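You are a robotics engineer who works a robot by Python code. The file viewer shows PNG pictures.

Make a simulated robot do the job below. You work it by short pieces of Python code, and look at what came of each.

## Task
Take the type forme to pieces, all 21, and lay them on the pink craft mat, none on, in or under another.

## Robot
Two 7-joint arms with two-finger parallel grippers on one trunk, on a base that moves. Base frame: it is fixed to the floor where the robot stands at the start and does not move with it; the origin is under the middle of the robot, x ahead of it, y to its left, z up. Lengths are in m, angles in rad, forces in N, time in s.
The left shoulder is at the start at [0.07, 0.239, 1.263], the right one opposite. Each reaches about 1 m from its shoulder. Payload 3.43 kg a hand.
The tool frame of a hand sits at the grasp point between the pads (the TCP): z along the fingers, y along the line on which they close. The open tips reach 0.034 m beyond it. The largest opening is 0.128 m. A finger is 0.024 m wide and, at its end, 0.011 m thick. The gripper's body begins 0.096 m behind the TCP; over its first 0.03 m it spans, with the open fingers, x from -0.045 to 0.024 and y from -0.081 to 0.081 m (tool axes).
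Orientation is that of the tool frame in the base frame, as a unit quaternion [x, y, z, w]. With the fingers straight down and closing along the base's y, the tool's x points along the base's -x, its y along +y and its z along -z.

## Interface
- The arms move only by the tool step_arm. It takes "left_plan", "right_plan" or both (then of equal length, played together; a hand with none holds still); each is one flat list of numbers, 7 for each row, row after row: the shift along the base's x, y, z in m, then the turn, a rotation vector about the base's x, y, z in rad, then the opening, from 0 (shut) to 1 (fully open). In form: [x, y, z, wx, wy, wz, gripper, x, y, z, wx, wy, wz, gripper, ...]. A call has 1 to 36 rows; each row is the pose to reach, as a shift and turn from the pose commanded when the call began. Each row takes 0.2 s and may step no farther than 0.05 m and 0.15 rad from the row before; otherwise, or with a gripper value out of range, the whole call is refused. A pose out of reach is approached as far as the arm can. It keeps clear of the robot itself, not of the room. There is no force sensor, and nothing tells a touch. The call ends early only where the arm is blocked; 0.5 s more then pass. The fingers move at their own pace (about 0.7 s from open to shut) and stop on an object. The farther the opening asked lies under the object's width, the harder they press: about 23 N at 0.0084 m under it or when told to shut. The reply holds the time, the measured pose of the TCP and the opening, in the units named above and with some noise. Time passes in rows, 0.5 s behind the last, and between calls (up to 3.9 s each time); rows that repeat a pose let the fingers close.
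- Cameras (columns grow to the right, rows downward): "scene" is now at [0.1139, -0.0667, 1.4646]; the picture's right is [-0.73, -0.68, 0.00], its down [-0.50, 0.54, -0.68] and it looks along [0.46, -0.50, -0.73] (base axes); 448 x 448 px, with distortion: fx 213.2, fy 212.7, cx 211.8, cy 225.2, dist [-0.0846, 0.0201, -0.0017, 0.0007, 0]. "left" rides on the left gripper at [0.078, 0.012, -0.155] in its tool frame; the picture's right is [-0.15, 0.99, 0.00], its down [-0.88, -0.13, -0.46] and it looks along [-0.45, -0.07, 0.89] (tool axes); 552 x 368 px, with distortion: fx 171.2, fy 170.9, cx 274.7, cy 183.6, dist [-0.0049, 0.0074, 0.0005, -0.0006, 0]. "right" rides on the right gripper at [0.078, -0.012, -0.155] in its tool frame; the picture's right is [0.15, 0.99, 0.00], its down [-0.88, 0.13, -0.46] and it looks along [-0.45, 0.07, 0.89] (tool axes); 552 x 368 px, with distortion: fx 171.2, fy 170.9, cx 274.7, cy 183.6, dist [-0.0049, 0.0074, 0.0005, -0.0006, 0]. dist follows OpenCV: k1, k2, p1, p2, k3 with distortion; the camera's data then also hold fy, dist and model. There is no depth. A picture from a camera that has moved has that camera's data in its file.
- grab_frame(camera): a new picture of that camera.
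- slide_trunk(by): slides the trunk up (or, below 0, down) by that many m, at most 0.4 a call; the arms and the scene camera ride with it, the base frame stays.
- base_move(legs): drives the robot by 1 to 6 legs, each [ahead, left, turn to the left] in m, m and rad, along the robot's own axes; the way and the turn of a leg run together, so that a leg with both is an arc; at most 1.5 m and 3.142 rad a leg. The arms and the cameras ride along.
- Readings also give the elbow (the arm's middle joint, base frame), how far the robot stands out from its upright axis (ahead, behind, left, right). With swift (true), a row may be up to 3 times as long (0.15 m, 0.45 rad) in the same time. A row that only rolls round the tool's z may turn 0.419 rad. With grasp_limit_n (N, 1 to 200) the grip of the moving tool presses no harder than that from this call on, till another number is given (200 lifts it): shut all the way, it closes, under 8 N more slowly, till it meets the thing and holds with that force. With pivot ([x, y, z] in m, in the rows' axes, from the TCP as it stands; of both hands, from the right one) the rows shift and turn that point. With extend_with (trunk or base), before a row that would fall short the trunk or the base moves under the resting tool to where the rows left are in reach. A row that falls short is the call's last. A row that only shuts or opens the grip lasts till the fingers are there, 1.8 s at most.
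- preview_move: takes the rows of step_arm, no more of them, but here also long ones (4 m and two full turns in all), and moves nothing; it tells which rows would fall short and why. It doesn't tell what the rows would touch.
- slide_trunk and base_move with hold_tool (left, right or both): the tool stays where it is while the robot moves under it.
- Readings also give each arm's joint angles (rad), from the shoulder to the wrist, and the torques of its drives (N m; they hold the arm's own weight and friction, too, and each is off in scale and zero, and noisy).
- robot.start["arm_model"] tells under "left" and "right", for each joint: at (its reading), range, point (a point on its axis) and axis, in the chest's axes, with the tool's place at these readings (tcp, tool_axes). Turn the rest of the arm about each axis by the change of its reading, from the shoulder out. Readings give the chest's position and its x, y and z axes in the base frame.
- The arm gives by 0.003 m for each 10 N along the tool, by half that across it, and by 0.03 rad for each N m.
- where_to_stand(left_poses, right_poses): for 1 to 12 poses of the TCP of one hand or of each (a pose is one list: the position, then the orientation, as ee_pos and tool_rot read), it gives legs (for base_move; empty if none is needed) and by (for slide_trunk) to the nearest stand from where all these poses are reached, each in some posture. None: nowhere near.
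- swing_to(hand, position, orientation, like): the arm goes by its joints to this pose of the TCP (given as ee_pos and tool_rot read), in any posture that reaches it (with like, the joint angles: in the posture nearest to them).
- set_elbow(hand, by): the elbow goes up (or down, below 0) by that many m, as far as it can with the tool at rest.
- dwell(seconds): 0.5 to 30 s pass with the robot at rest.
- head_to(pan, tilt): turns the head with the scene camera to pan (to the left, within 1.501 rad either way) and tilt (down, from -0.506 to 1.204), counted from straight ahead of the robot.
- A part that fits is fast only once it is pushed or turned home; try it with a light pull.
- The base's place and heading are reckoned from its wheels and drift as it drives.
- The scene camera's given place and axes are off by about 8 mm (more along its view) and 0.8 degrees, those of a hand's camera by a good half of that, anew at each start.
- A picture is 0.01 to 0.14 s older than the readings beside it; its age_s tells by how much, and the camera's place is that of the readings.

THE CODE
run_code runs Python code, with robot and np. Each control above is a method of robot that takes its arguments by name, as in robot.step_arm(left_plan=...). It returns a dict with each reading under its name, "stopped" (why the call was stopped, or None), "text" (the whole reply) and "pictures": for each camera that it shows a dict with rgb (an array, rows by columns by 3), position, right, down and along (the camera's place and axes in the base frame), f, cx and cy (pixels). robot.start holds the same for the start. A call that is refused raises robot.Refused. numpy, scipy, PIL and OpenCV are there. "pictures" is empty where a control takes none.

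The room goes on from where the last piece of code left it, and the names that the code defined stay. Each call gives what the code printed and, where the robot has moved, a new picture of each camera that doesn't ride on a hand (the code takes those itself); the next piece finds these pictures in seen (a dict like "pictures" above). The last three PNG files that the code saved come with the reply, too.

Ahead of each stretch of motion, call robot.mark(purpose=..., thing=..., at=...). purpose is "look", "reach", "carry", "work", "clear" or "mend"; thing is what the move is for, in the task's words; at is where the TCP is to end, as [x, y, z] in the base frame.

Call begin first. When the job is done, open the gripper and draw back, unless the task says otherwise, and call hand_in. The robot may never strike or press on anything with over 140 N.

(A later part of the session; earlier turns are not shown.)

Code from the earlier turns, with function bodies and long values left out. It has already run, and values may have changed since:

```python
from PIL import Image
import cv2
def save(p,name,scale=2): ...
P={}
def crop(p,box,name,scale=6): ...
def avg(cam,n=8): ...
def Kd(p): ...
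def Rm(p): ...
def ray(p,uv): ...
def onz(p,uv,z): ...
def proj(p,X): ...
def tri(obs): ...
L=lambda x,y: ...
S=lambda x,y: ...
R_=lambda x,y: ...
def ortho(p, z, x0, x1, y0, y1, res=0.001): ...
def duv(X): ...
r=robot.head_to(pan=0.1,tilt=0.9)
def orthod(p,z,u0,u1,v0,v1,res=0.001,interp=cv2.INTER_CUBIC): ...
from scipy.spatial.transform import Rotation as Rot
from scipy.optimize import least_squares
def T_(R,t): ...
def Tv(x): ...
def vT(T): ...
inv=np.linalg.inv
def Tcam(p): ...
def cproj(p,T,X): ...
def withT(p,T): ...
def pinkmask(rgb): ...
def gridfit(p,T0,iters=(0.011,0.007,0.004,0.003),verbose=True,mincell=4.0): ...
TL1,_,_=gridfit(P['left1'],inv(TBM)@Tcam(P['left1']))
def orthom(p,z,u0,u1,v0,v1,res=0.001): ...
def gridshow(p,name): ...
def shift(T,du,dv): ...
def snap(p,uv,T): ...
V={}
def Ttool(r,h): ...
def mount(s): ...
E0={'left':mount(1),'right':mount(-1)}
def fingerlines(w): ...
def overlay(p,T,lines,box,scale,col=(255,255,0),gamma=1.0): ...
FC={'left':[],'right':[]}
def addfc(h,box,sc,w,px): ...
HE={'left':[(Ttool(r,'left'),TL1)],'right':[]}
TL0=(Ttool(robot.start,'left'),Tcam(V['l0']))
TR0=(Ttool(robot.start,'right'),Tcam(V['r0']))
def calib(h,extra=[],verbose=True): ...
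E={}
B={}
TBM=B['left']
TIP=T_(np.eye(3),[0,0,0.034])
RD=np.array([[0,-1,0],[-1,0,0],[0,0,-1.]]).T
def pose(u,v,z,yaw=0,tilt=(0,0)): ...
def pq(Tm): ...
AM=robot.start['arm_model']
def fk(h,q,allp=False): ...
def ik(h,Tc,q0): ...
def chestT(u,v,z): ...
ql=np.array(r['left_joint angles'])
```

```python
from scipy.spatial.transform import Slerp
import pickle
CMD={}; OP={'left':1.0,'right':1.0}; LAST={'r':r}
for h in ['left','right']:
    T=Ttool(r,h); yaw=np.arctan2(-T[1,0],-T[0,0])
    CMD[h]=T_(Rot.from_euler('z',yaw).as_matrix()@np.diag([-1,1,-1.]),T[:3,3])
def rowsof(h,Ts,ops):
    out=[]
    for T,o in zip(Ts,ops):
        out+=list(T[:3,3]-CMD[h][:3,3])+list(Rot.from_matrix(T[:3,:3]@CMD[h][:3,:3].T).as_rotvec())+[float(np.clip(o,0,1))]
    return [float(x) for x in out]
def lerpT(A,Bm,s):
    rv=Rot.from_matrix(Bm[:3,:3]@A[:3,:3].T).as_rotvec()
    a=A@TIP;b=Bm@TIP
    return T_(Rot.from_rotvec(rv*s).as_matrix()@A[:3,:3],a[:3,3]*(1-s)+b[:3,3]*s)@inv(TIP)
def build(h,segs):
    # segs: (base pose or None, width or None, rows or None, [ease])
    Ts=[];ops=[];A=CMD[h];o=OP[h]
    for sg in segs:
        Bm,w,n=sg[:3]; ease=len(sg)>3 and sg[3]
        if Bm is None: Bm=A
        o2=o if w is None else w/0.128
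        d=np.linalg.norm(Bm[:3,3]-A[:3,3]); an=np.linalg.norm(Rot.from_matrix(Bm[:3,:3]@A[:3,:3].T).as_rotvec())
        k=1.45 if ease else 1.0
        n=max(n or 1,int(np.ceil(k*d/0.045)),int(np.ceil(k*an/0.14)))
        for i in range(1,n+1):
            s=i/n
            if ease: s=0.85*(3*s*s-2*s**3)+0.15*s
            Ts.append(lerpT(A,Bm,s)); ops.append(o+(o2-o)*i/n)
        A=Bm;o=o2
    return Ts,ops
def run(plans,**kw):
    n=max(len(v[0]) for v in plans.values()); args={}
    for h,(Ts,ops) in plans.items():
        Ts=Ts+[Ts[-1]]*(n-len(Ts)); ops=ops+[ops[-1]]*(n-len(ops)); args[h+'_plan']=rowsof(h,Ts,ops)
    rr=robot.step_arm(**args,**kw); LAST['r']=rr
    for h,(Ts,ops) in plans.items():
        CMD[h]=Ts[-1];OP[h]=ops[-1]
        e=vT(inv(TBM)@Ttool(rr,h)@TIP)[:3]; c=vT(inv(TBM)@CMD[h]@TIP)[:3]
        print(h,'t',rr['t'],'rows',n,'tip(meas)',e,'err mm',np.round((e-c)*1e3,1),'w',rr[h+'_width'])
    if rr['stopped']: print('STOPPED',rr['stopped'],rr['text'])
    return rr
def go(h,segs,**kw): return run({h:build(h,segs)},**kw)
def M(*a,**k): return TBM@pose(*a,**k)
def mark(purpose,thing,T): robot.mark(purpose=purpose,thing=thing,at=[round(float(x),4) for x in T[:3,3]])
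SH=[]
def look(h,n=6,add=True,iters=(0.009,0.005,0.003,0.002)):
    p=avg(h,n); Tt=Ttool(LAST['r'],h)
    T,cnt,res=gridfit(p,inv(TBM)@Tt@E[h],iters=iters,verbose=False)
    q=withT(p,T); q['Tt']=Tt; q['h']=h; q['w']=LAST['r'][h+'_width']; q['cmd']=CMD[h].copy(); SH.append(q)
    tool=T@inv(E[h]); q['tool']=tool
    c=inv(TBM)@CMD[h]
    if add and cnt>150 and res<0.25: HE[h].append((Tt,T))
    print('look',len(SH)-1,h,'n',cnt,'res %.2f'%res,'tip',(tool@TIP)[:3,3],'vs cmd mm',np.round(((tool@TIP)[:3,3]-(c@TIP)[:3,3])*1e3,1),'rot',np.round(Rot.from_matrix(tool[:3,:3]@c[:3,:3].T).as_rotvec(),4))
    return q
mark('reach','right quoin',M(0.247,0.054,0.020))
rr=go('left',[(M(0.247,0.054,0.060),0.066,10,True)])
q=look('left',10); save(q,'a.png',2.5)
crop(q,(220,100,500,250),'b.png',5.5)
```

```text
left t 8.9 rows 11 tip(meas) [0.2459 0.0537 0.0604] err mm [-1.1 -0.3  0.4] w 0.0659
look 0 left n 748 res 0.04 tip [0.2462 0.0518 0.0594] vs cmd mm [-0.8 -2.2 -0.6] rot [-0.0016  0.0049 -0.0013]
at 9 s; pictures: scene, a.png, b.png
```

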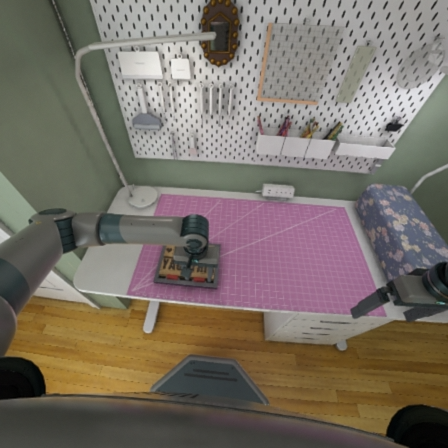

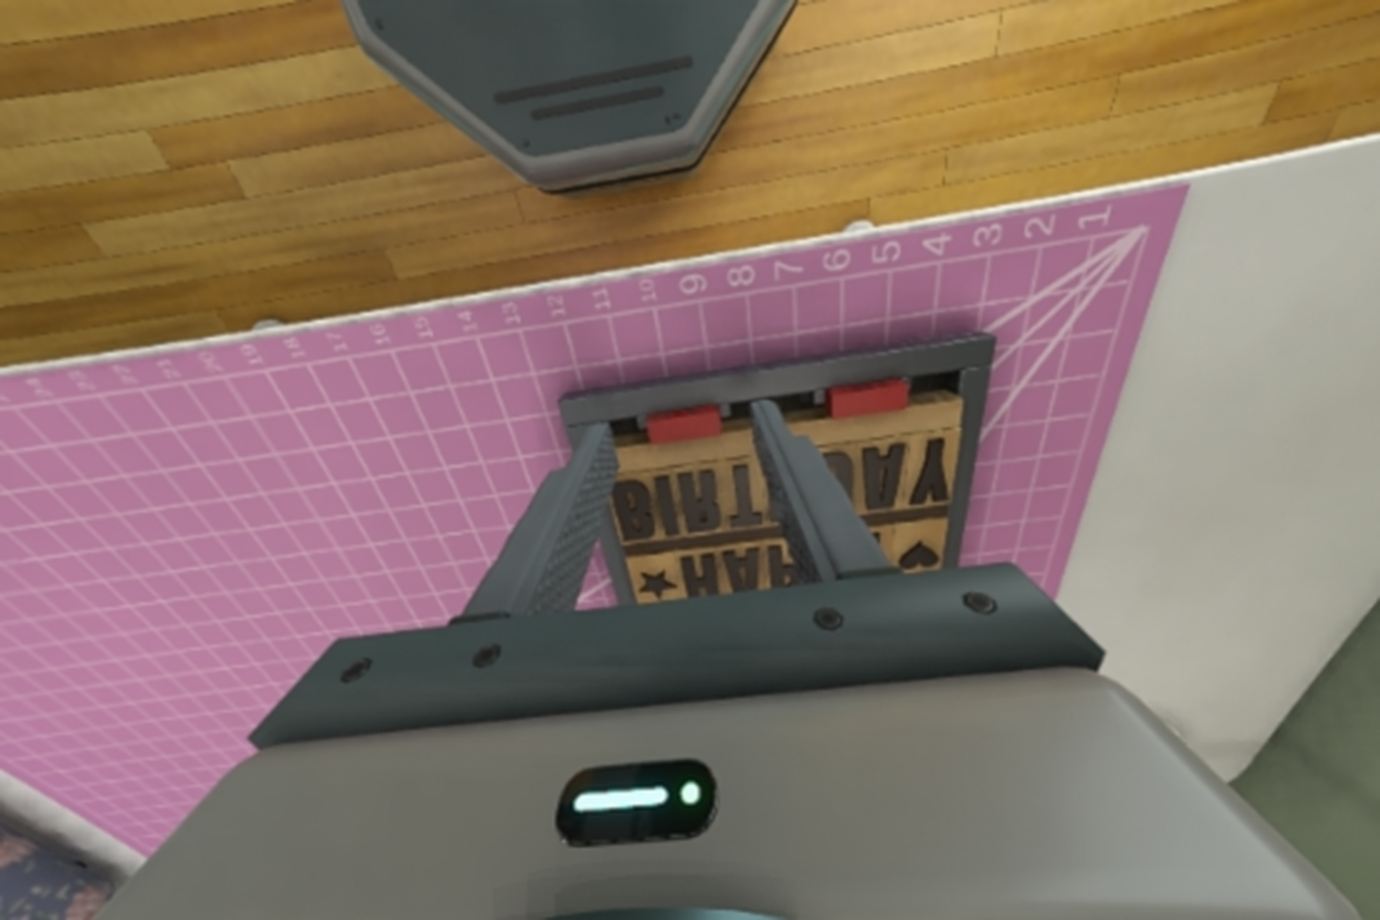

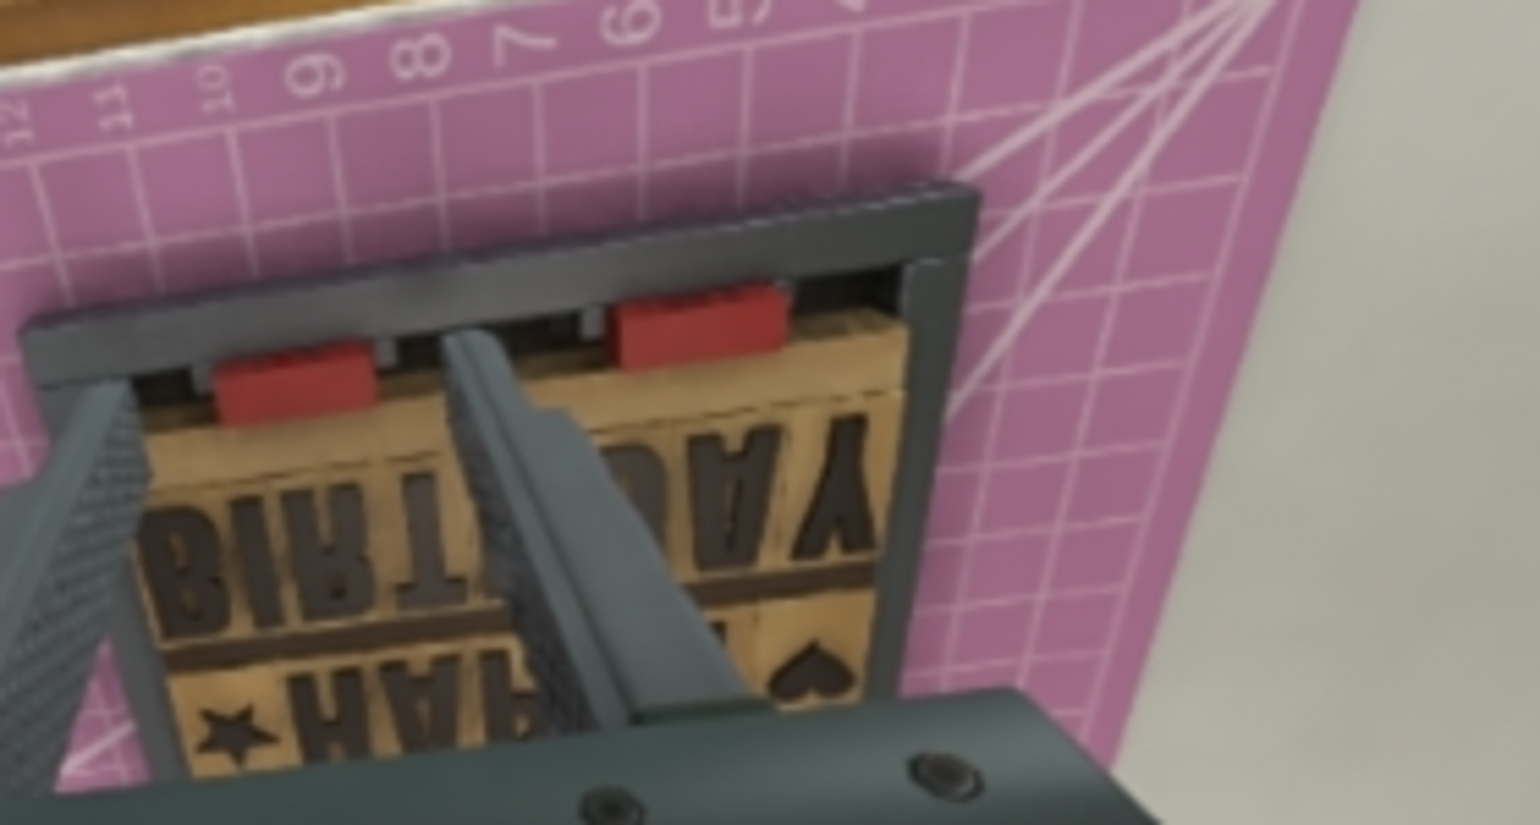

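```python
def ortho_show(p,z,u0,u1,v0,v1,res=0.0002,gamma=0.7,tick=0.01):
    im=orthom(p,z,u0,u1,v0,v1,res); im=(255*(im/255.)**gamma).astype(np.uint8).copy()
    for u in np.arange(np.ceil(u0/tick)*tick,u1,tick):
        x=int(round((u-u0)/res)); cv2.line(im,(x,0),(x,8),(255,255,0),1); cv2.line(im,(x,im.shape[0]-8),(x,im.shape[0]),(255,255,0),1); cv2.putText(im,'%d'%round(u*1e3),(x-12,20),0,0.38,(255,255,0),1,cv2.LINE_AA)
    for v in np.arange(np.ceil(v0/tick)*tick,v1,tick):
        y=int(round((v1-v)/res)); cv2.line(im,(0,y),(8,y),(255,255,0),1); cv2.putText(im,'%d'%round(v*1e3),(10,y+4),0,0.38,(255,255,0),1,cv2.LINE_AA)
    return im
Image.fromarray(np.vstack([ortho_show(k,0.028,0.07,0.33,0.03,0.10,0.0002,0.6) for k in (q,V['l1'],V['l0'])])).save('a.png')
Image.fromarray(overlay(q,E['left'],fingerlines(0.0659),(200,150,350,250),9,gamma=0.7)).save('b.png')
```

```text
at 9 s; pictures: a.png, b.png
```

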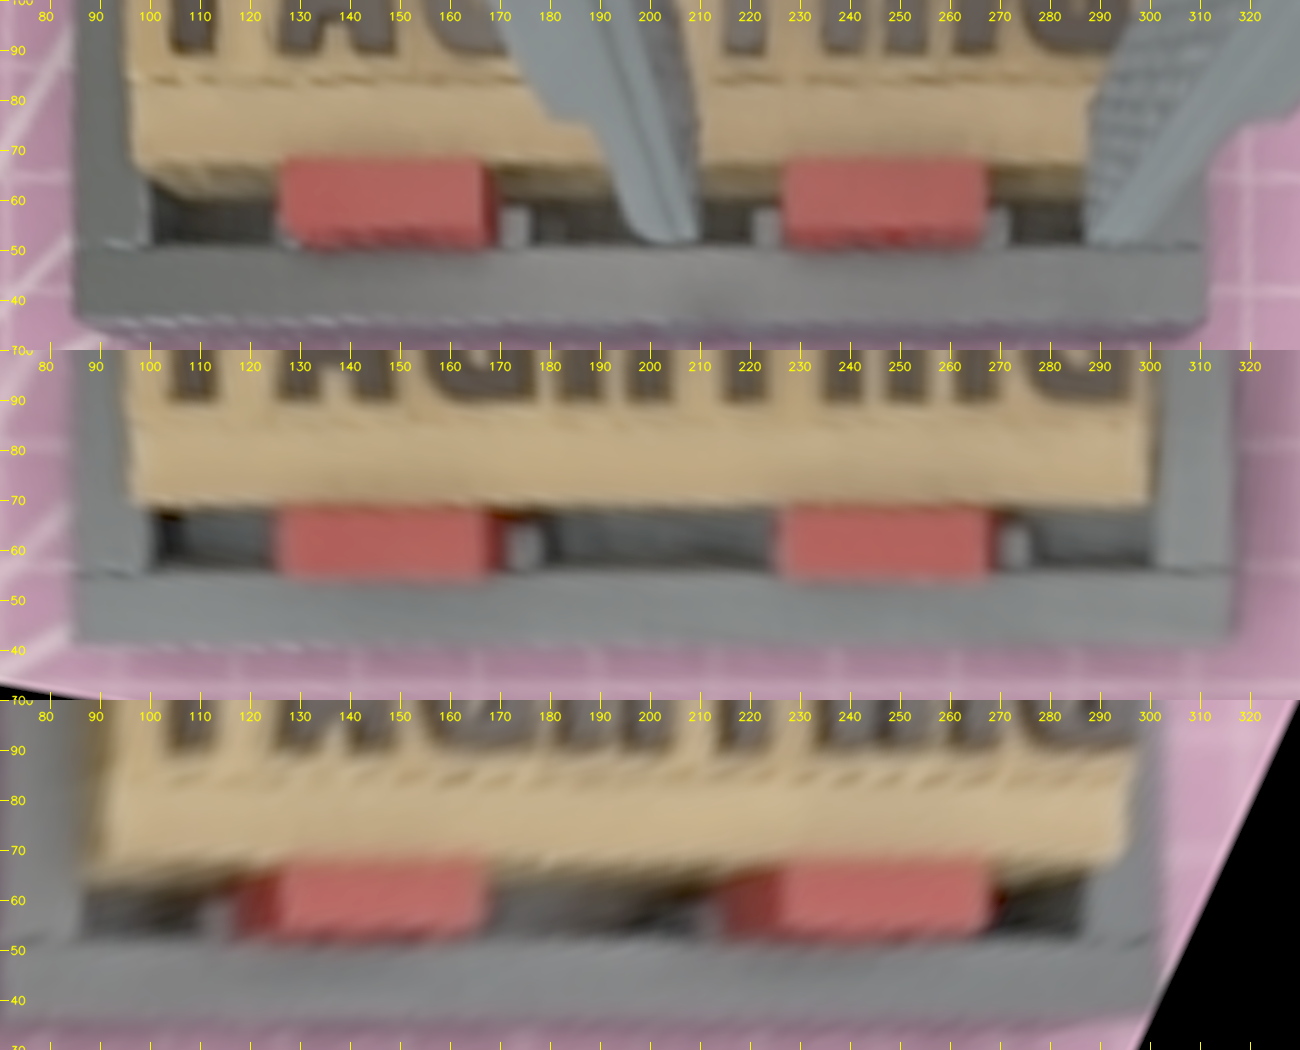

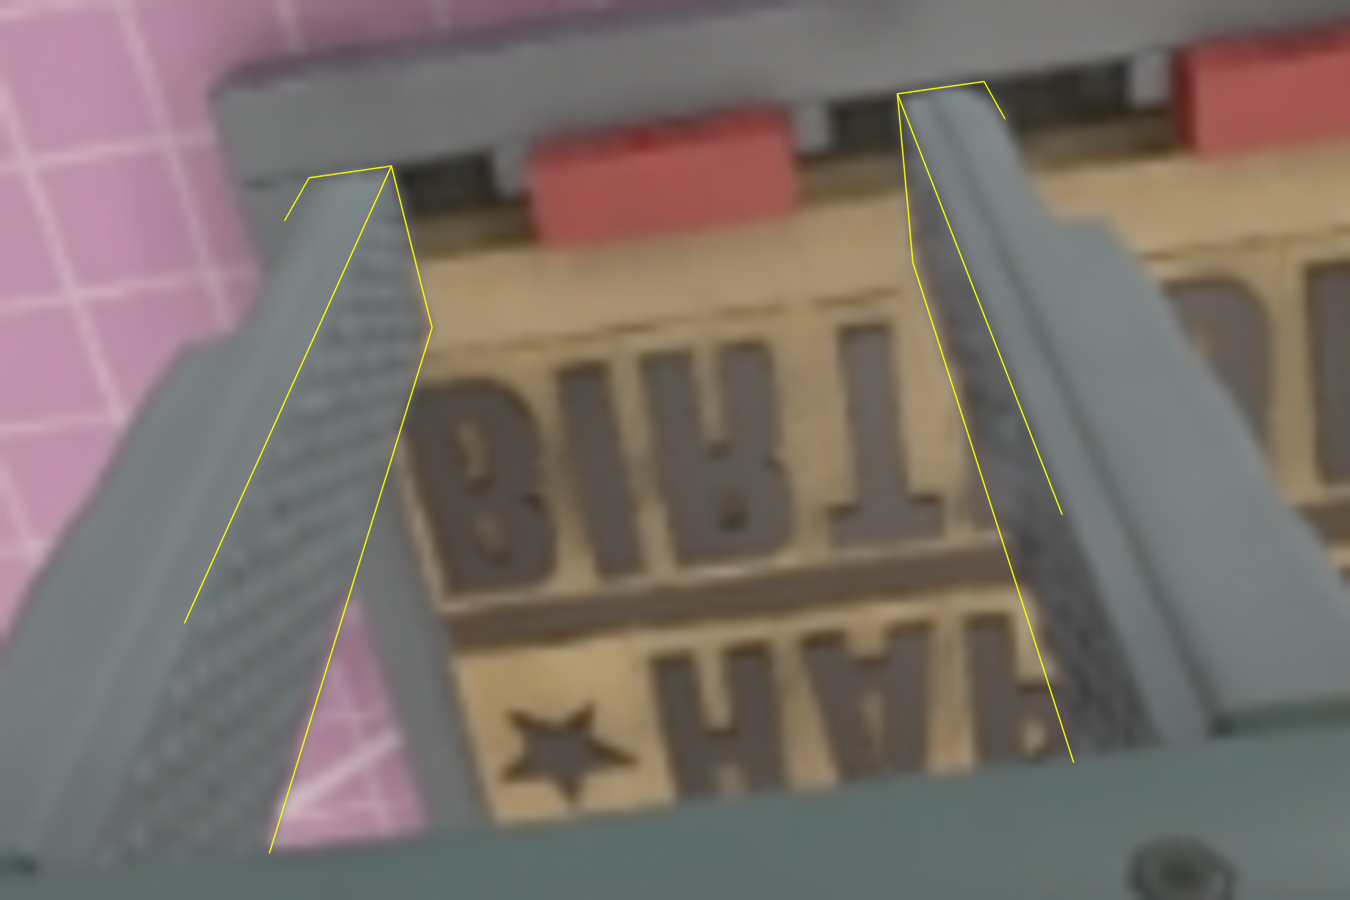

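```python
addfc('left',(200,150),9,0.0659,[(392,169),(432,325),(899,97),(913,260)])
OFF={'left':np.zeros(6),'right':np.zeros(6)}
def setoff(q):
    h=q['h']; c=inv(TBM)@q['cmd']; t=q['tool']
    OFF[h]=np.r_[(t@TIP)[:3,3]-(c@TIP)[:3,3],Rot.from_matrix(t[:3,:3]@c[:3,:3].T).as_rotvec()]
def C(h,u,v,z,yaw=0,tilt=(0,0),off=None):
    o=OFF[h] if off is None else off
    T=pose(u,v,z,yaw,tilt)@TIP
    T=T_(Rot.from_rotvec(-o[3:]).as_matrix()@T[:3,:3],T[:3,3]-o[:3])
    return TBM@T@inv(TIP)
setoff(q)
h='left'
rr=go(h,[(C(h,0.2475,0.0552,0.0205),0.056,4,True),(None,0.0,1)])
q=look(h,6); crop(q,(200,120,420,250),'a.png',6)
print(rr['left_joint torques'])
```

```text
left t 10.9 rows 5 tip(meas) [0.2479 0.0585 0.0239] err mm [-0.4  1.1  2.9] w 0.0391
look 1 left n 669 res 0.05 tip [0.2466 0.0557 0.0236] vs cmd mm [-1.6 -1.7  2.5] rot [-0.0071  0.0057 -0.003 ]
[16.72, -0.61, 6.47, 2.4, -0.15, 1.09, 0.16]
at 11 s; pictures: scene, a.png
```

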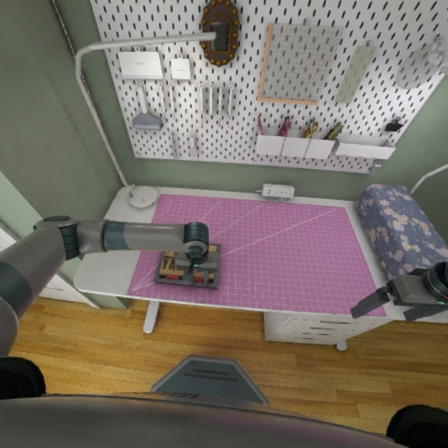

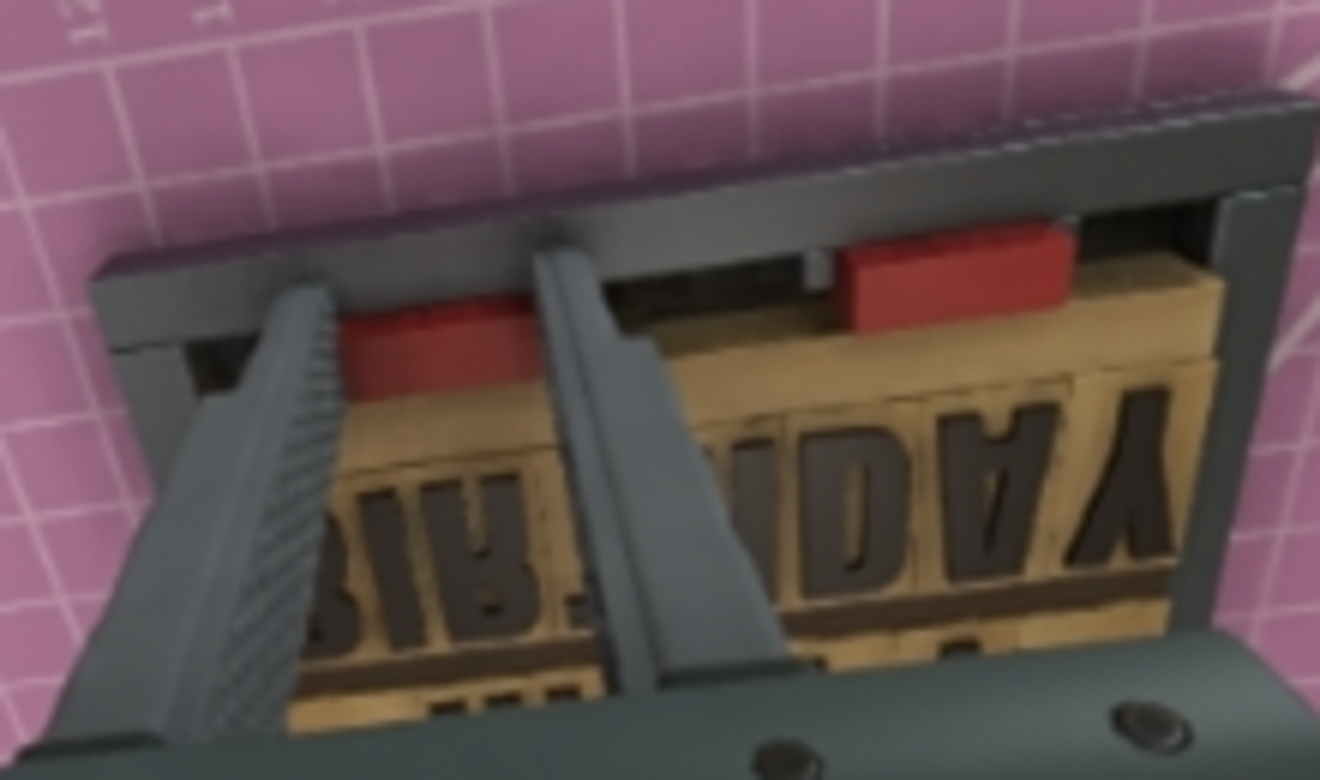

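```python
mark('work','right quoin',M(0.2475,0.0552,0.036))
rr=go(h,[(C(h,0.2475,0.0552,0.036),None,5)])
q=look(h,6); crop(q,(200,120,420,250),'a.png',6)
print(rr['left_joint torques'])
```

```text
left t 12.3 rows 5 tip(meas) [0.2473 0.0572 0.0363] err mm [-1.  -0.1 -0.2] w 0.0391
look 2 left n 720 res 0.04 tip [0.2472 0.0549 0.0354] vs cmd mm [-1.1 -2.5 -1.1] rot [-0.0074  0.0062 -0.0035]
[19.49, 1.49, 8.34, 3.76, 0.07, 0.07, 0.18]
at 12 s; pictures: scene, a.png
```

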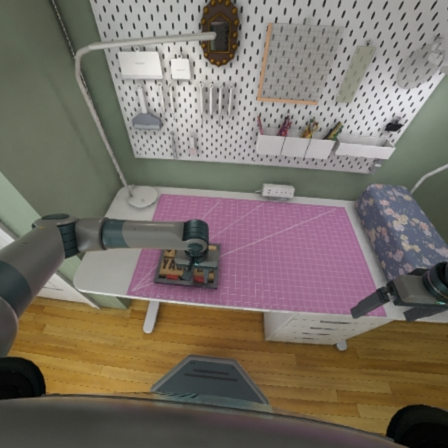

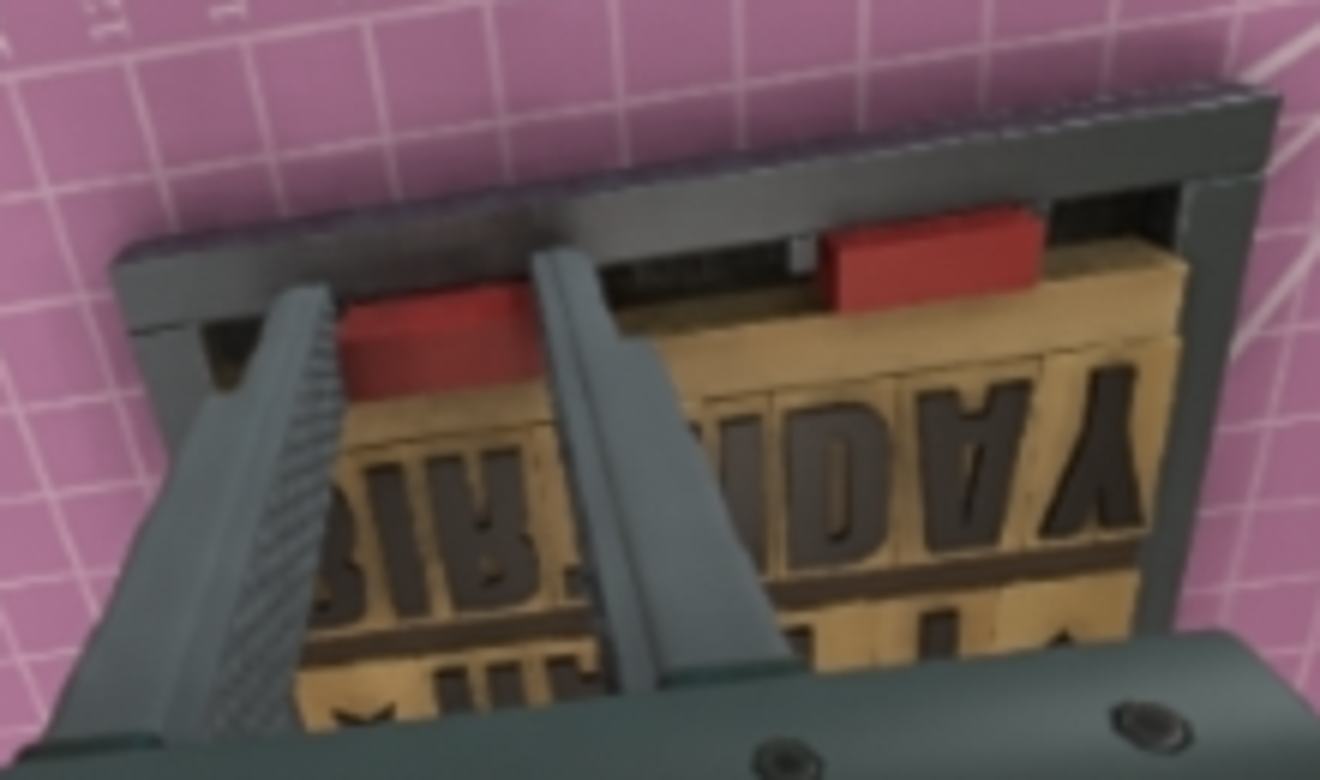

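```python
Image.fromarray(np.vstack([ortho_show(k,0.025,0.07,0.21,0.035,0.095,0.0001,0.5) for k in (SH[1],SH[2])])).save('a.png')
for k in SH: print(k['position'])
```

```text
[ 0.2322 -0.0271  0.2468]
[ 0.2317 -0.0225  0.2112]
[ 0.2323 -0.0233  0.2231]
at 12 s; pictures: a.png
```

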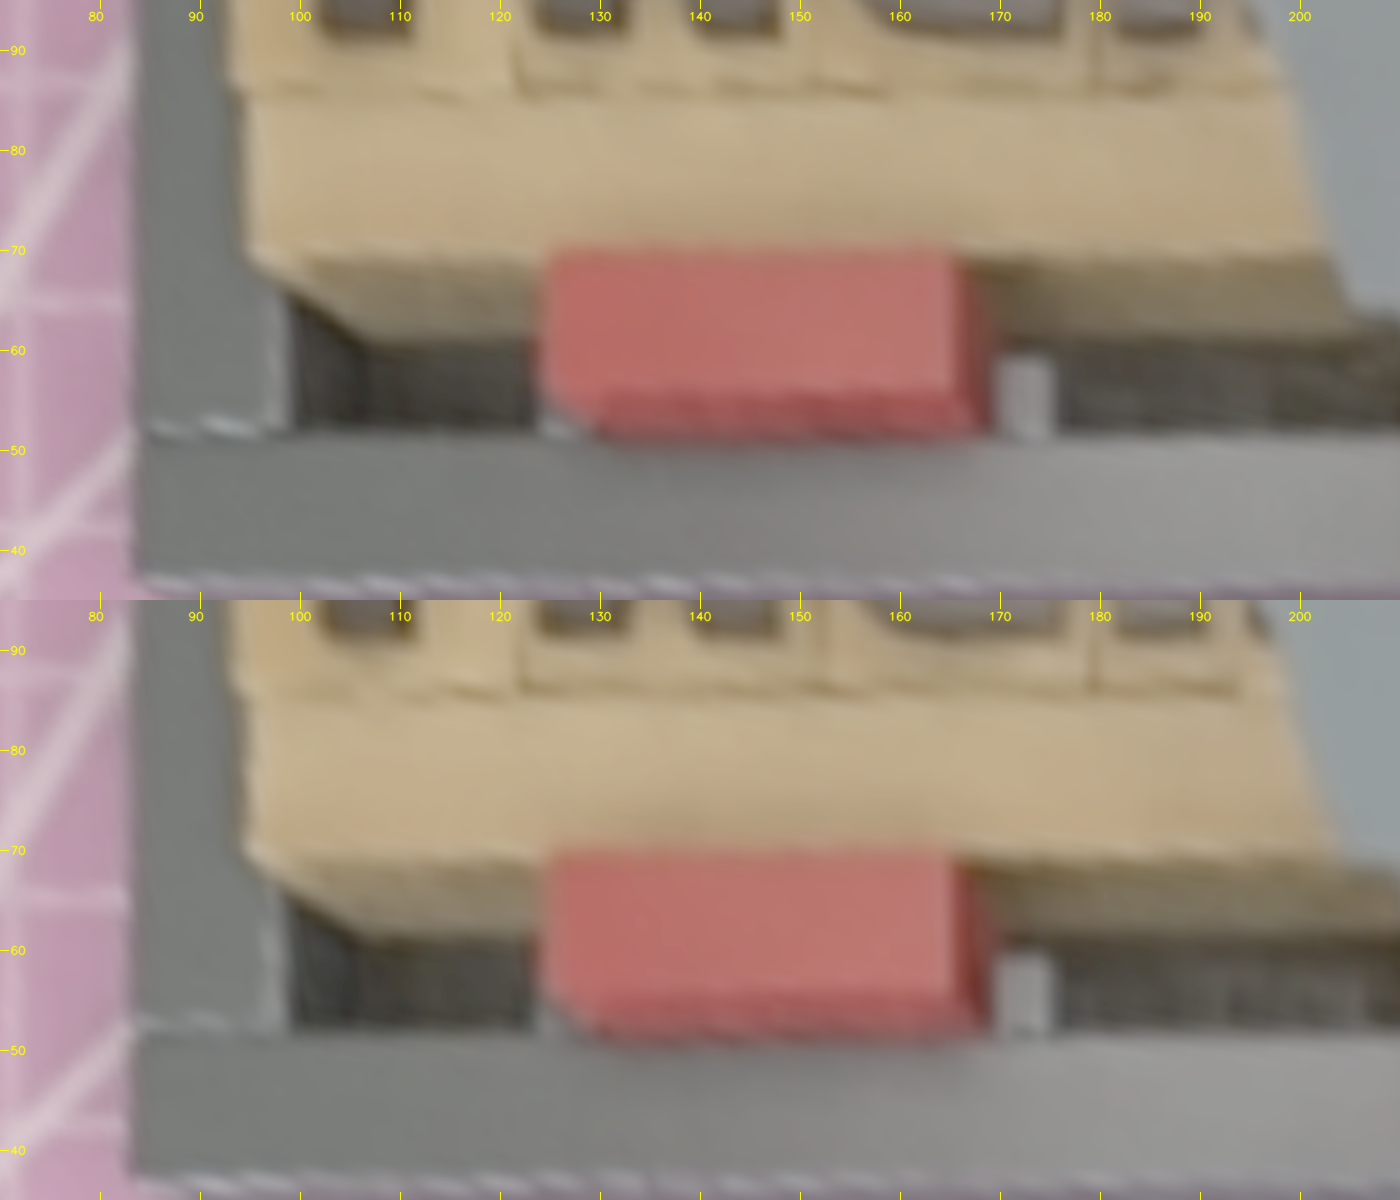

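```python
OFF[h][:3]=[-0.001,-0.0023,-0.0008]
mark('carry','right quoin',M(0.46,0.018,0.0178))
rr=go(h,[(C(h,0.2475,0.0552,0.056),None,2),(C(h,0.28,0.05,0.066),None,1),(C(h,0.43,0.022,0.05),None,4),(C(h,0.46,0.018,0.03),None,2),(C(h,0.46,0.018,0.0178),None,2,True)])
q=look(h,4); crop(q,(200,120,420,250),'a.png',6)
```

```text
left t 14.9 rows 11 tip(meas) [0.462  0.0204 0.0198] err mm [1.  0.1 1.2] w 0.0391
look 3 left n 658 res 0.04 tip [0.4623 0.0183 0.0183] vs cmd mm [ 1.3 -2.  -0.3] rot [-0.002   0.0028 -0.003 ]
at 15 s; pictures: scene, a.png
```

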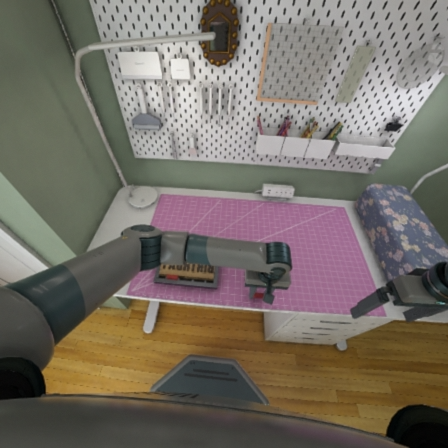

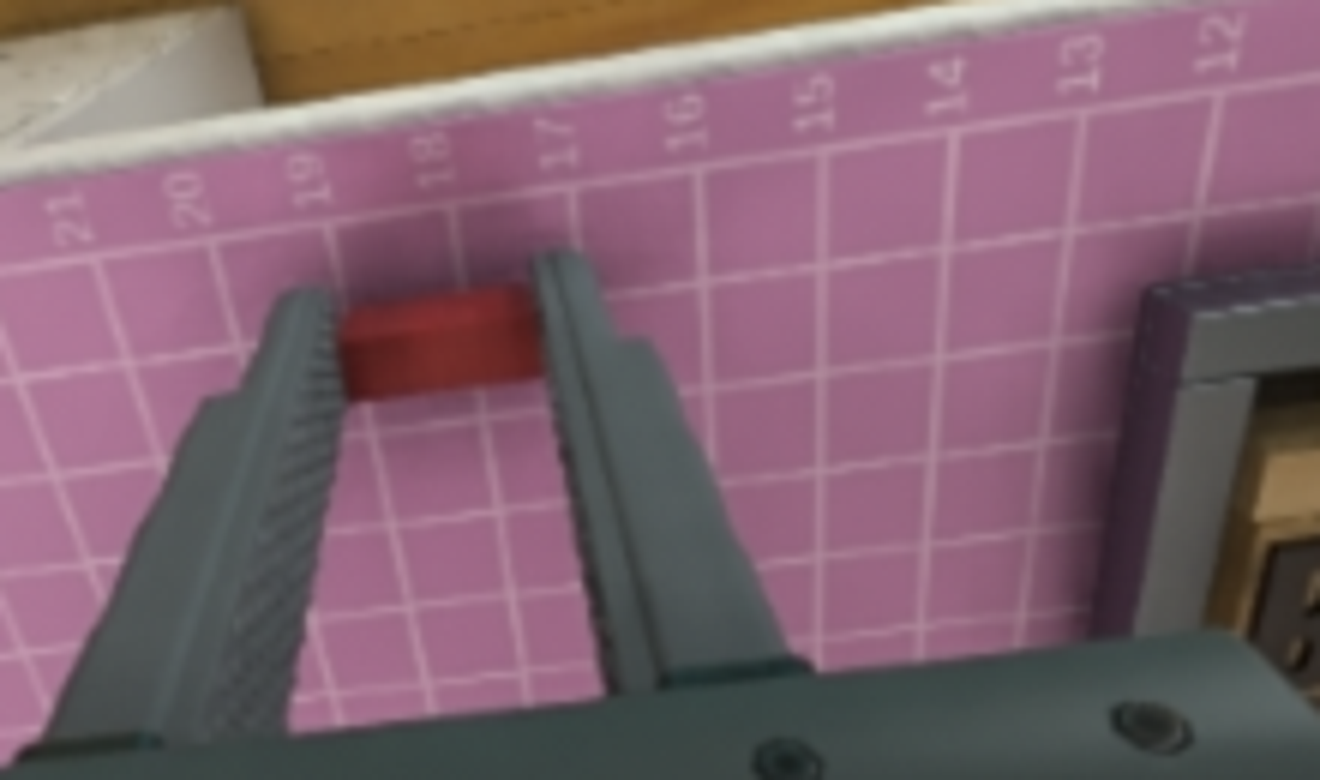

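```python
q3=avg(h,10); q3=withT(q3,Tcam(q)); crop(q3,(370,130,552,270),'a.png',7)
mark('clear','right quoin',M(0.46,0.018,0.045))
rr=go(h,[(None,0.056,1),(C(h,0.46,0.018,0.045),None,2)])
mark('reach','left quoin',M(0.1467,0.053,0.0205))
rr=go(h,[(C(h,0.42,0.024,0.058),None,1),(C(h,0.19,0.05,0.058),None,6),(C(h,0.1467,0.053,0.038),None,3,True)])
q=look(h,8); crop(q,(160,120,420,250),'b.png',6)
```

```text
left t 16.3 rows 3 tip(meas) [0.4623 0.0216 0.0464] err mm [1.3 1.3 0.6] w 0.0563
left t 18.8 rows 10 tip(meas) [0.1475 0.0551 0.0395] err mm [-0.2 -0.2  0.7] w 0.0563
look 4 left n 545 res 0.04 tip [0.1464 0.053  0.0384] vs cmd mm [-1.3 -2.3 -0.4] rot [-0.0033  0.0015 -0.0042]
at 19 s; pictures: scene, a.png, b.png
```

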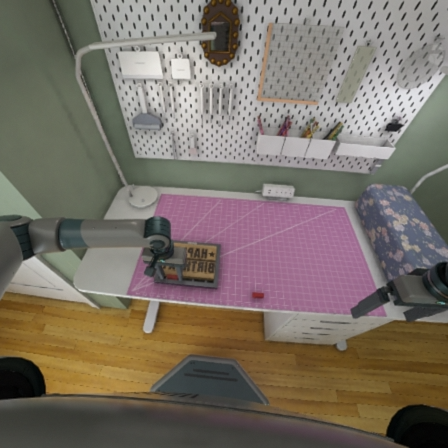

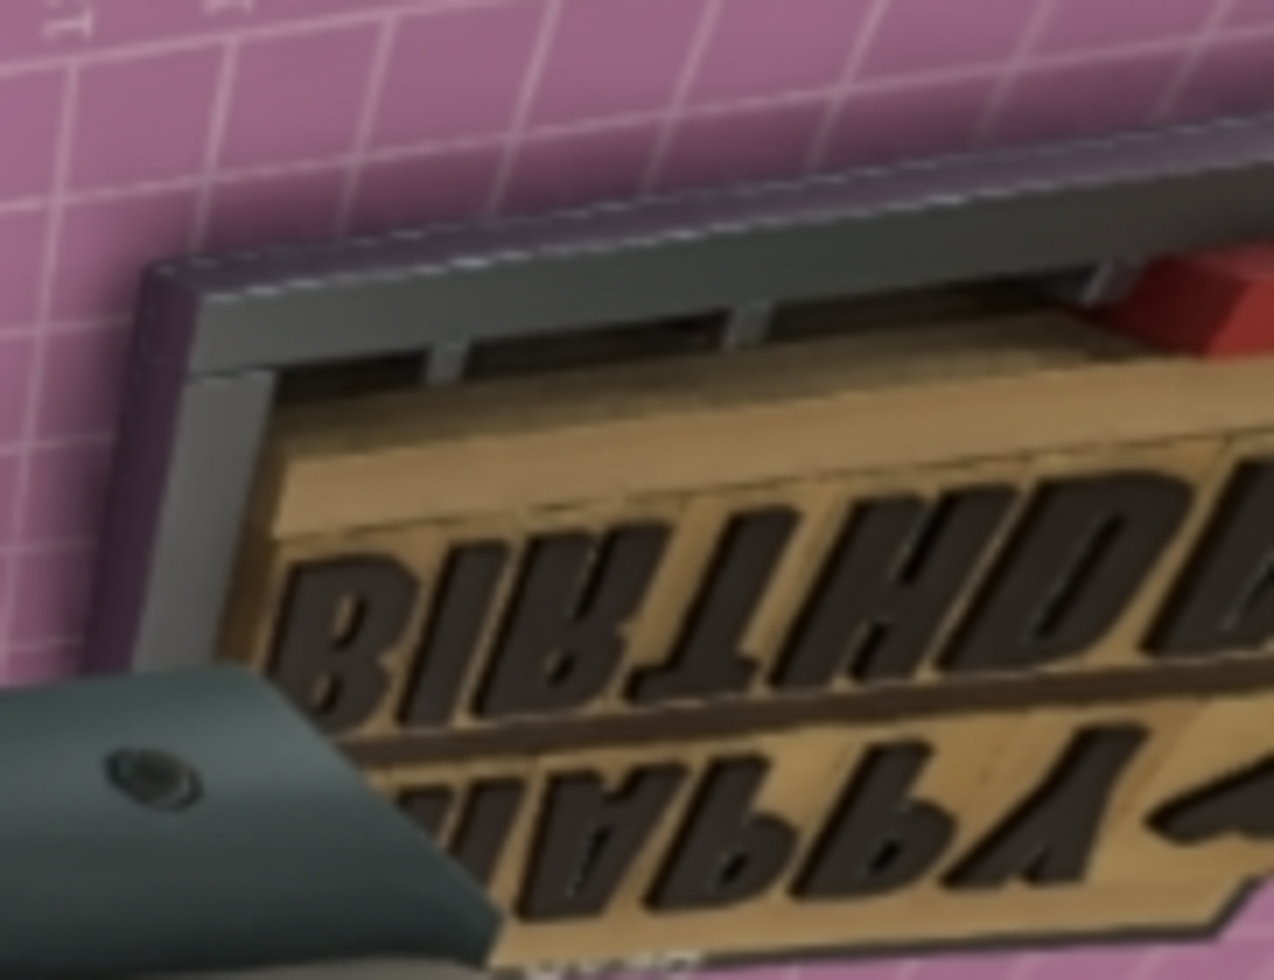

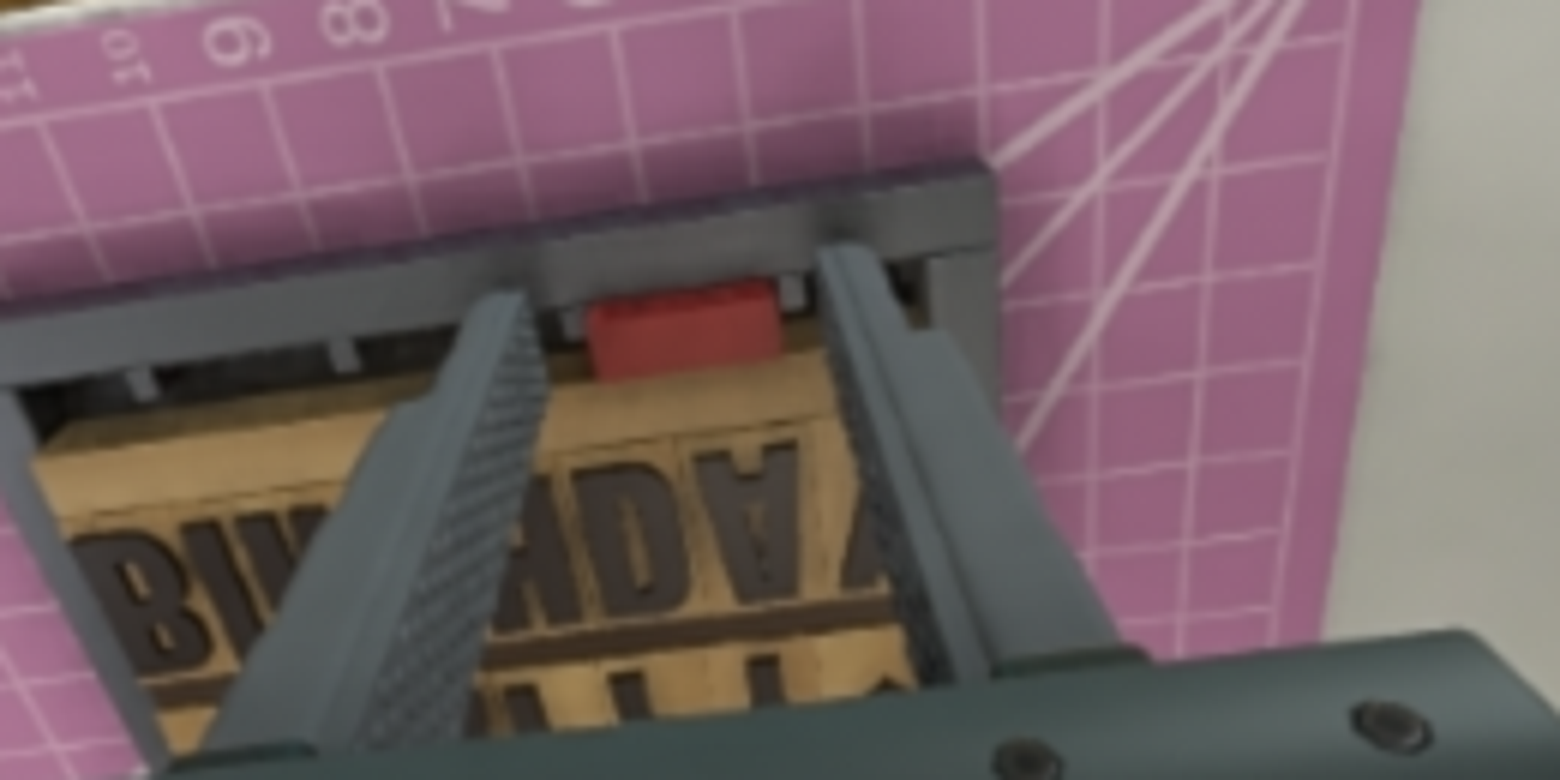

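```python
setoff(q)
rr=go(h,[(C(h,0.1467,0.0528,0.021),None,3,True),(None,0.0,1)])
q=look(h,6); crop(q,(200,120,420,250),'a.png',6); print(rr['left_joint torques'])
```

```text
left t 20.3 rows 4 tip(meas) [0.147  0.0551 0.0241] err mm [-1.   0.   2.7] w 0.039
look 5 left n 513 res 0.04 tip [0.1461 0.0526 0.0238] vs cmd mm [-1.9 -2.5  2.4] rot [-0.0068  0.0057 -0.0035]
[15.88, 3.33, 7.33, 2.01, -0.41, 1.3, 0.1]
at 20 s; pictures: scene, a.png
```

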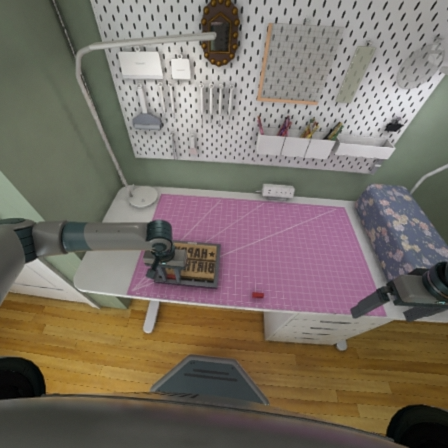

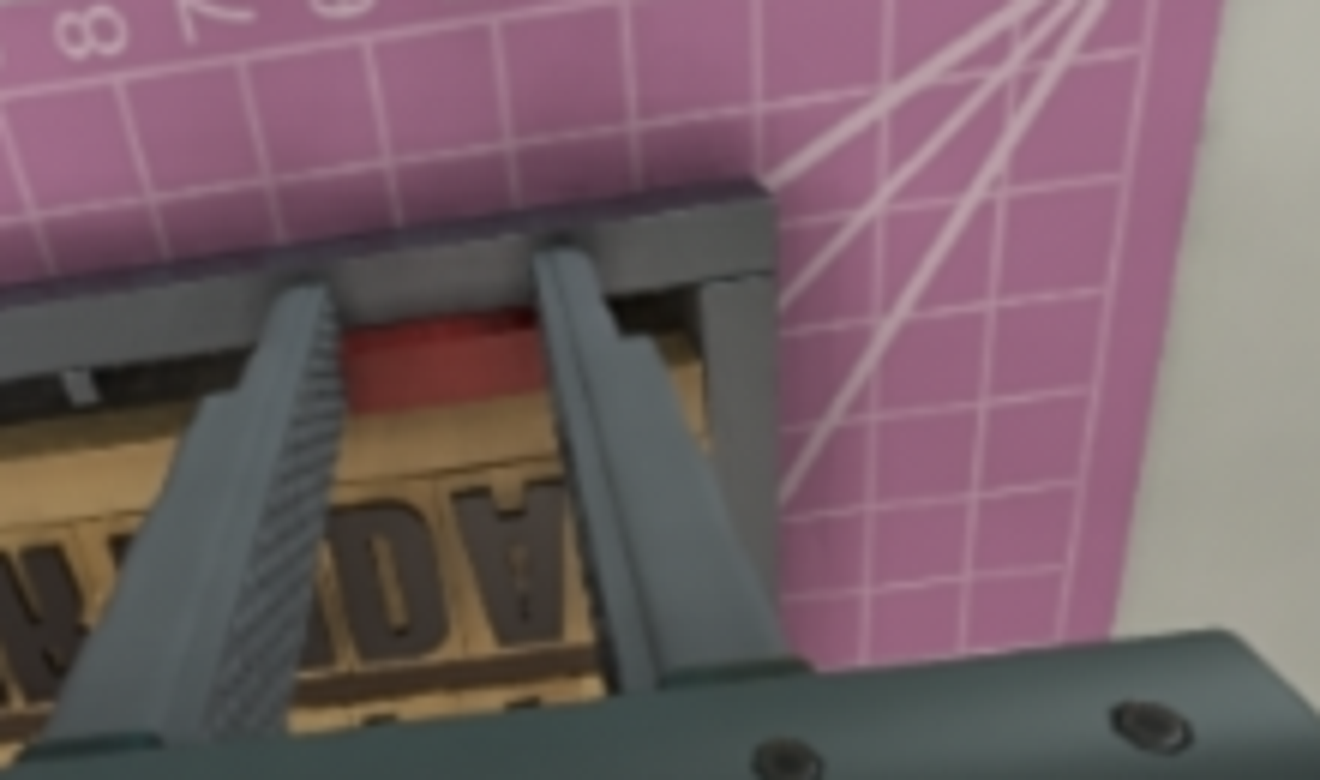

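```python
mark('carry','left quoin',M(0.385,0.018,0.0178))
OFF[h]=np.array([-0.001,-0.0023,-0.0006,-0.003,0.003,-0.003])
rr=go(h,[(C(h,0.1462,0.0526,0.036),None,3),(C(h,0.1462,0.0526,0.056),None,1),(C(h,0.175,0.045,0.066),None,1),(C(h,0.35,0.02,0.056),None,4),(C(h,0.383,0.016,0.035),None,1),(C(h,0.384,0.016,0.0178),None,3,True)])
q=look(h,8); crop(q,(200,110,552,280),'a.png',4.4)
```

```text
left t 23.5 rows 13 tip(meas) [0.3864 0.0189 0.0198] err mm [1.4 0.6 1.4] w 0.039
look 6 left n 618 res 0.04 tip [0.3858 0.0162 0.0181] vs cmd mm [ 0.8 -2.1 -0.3] rot [-0.0051 -0.0002 -0.0026]
at 24 s; pictures: scene, a.png
```

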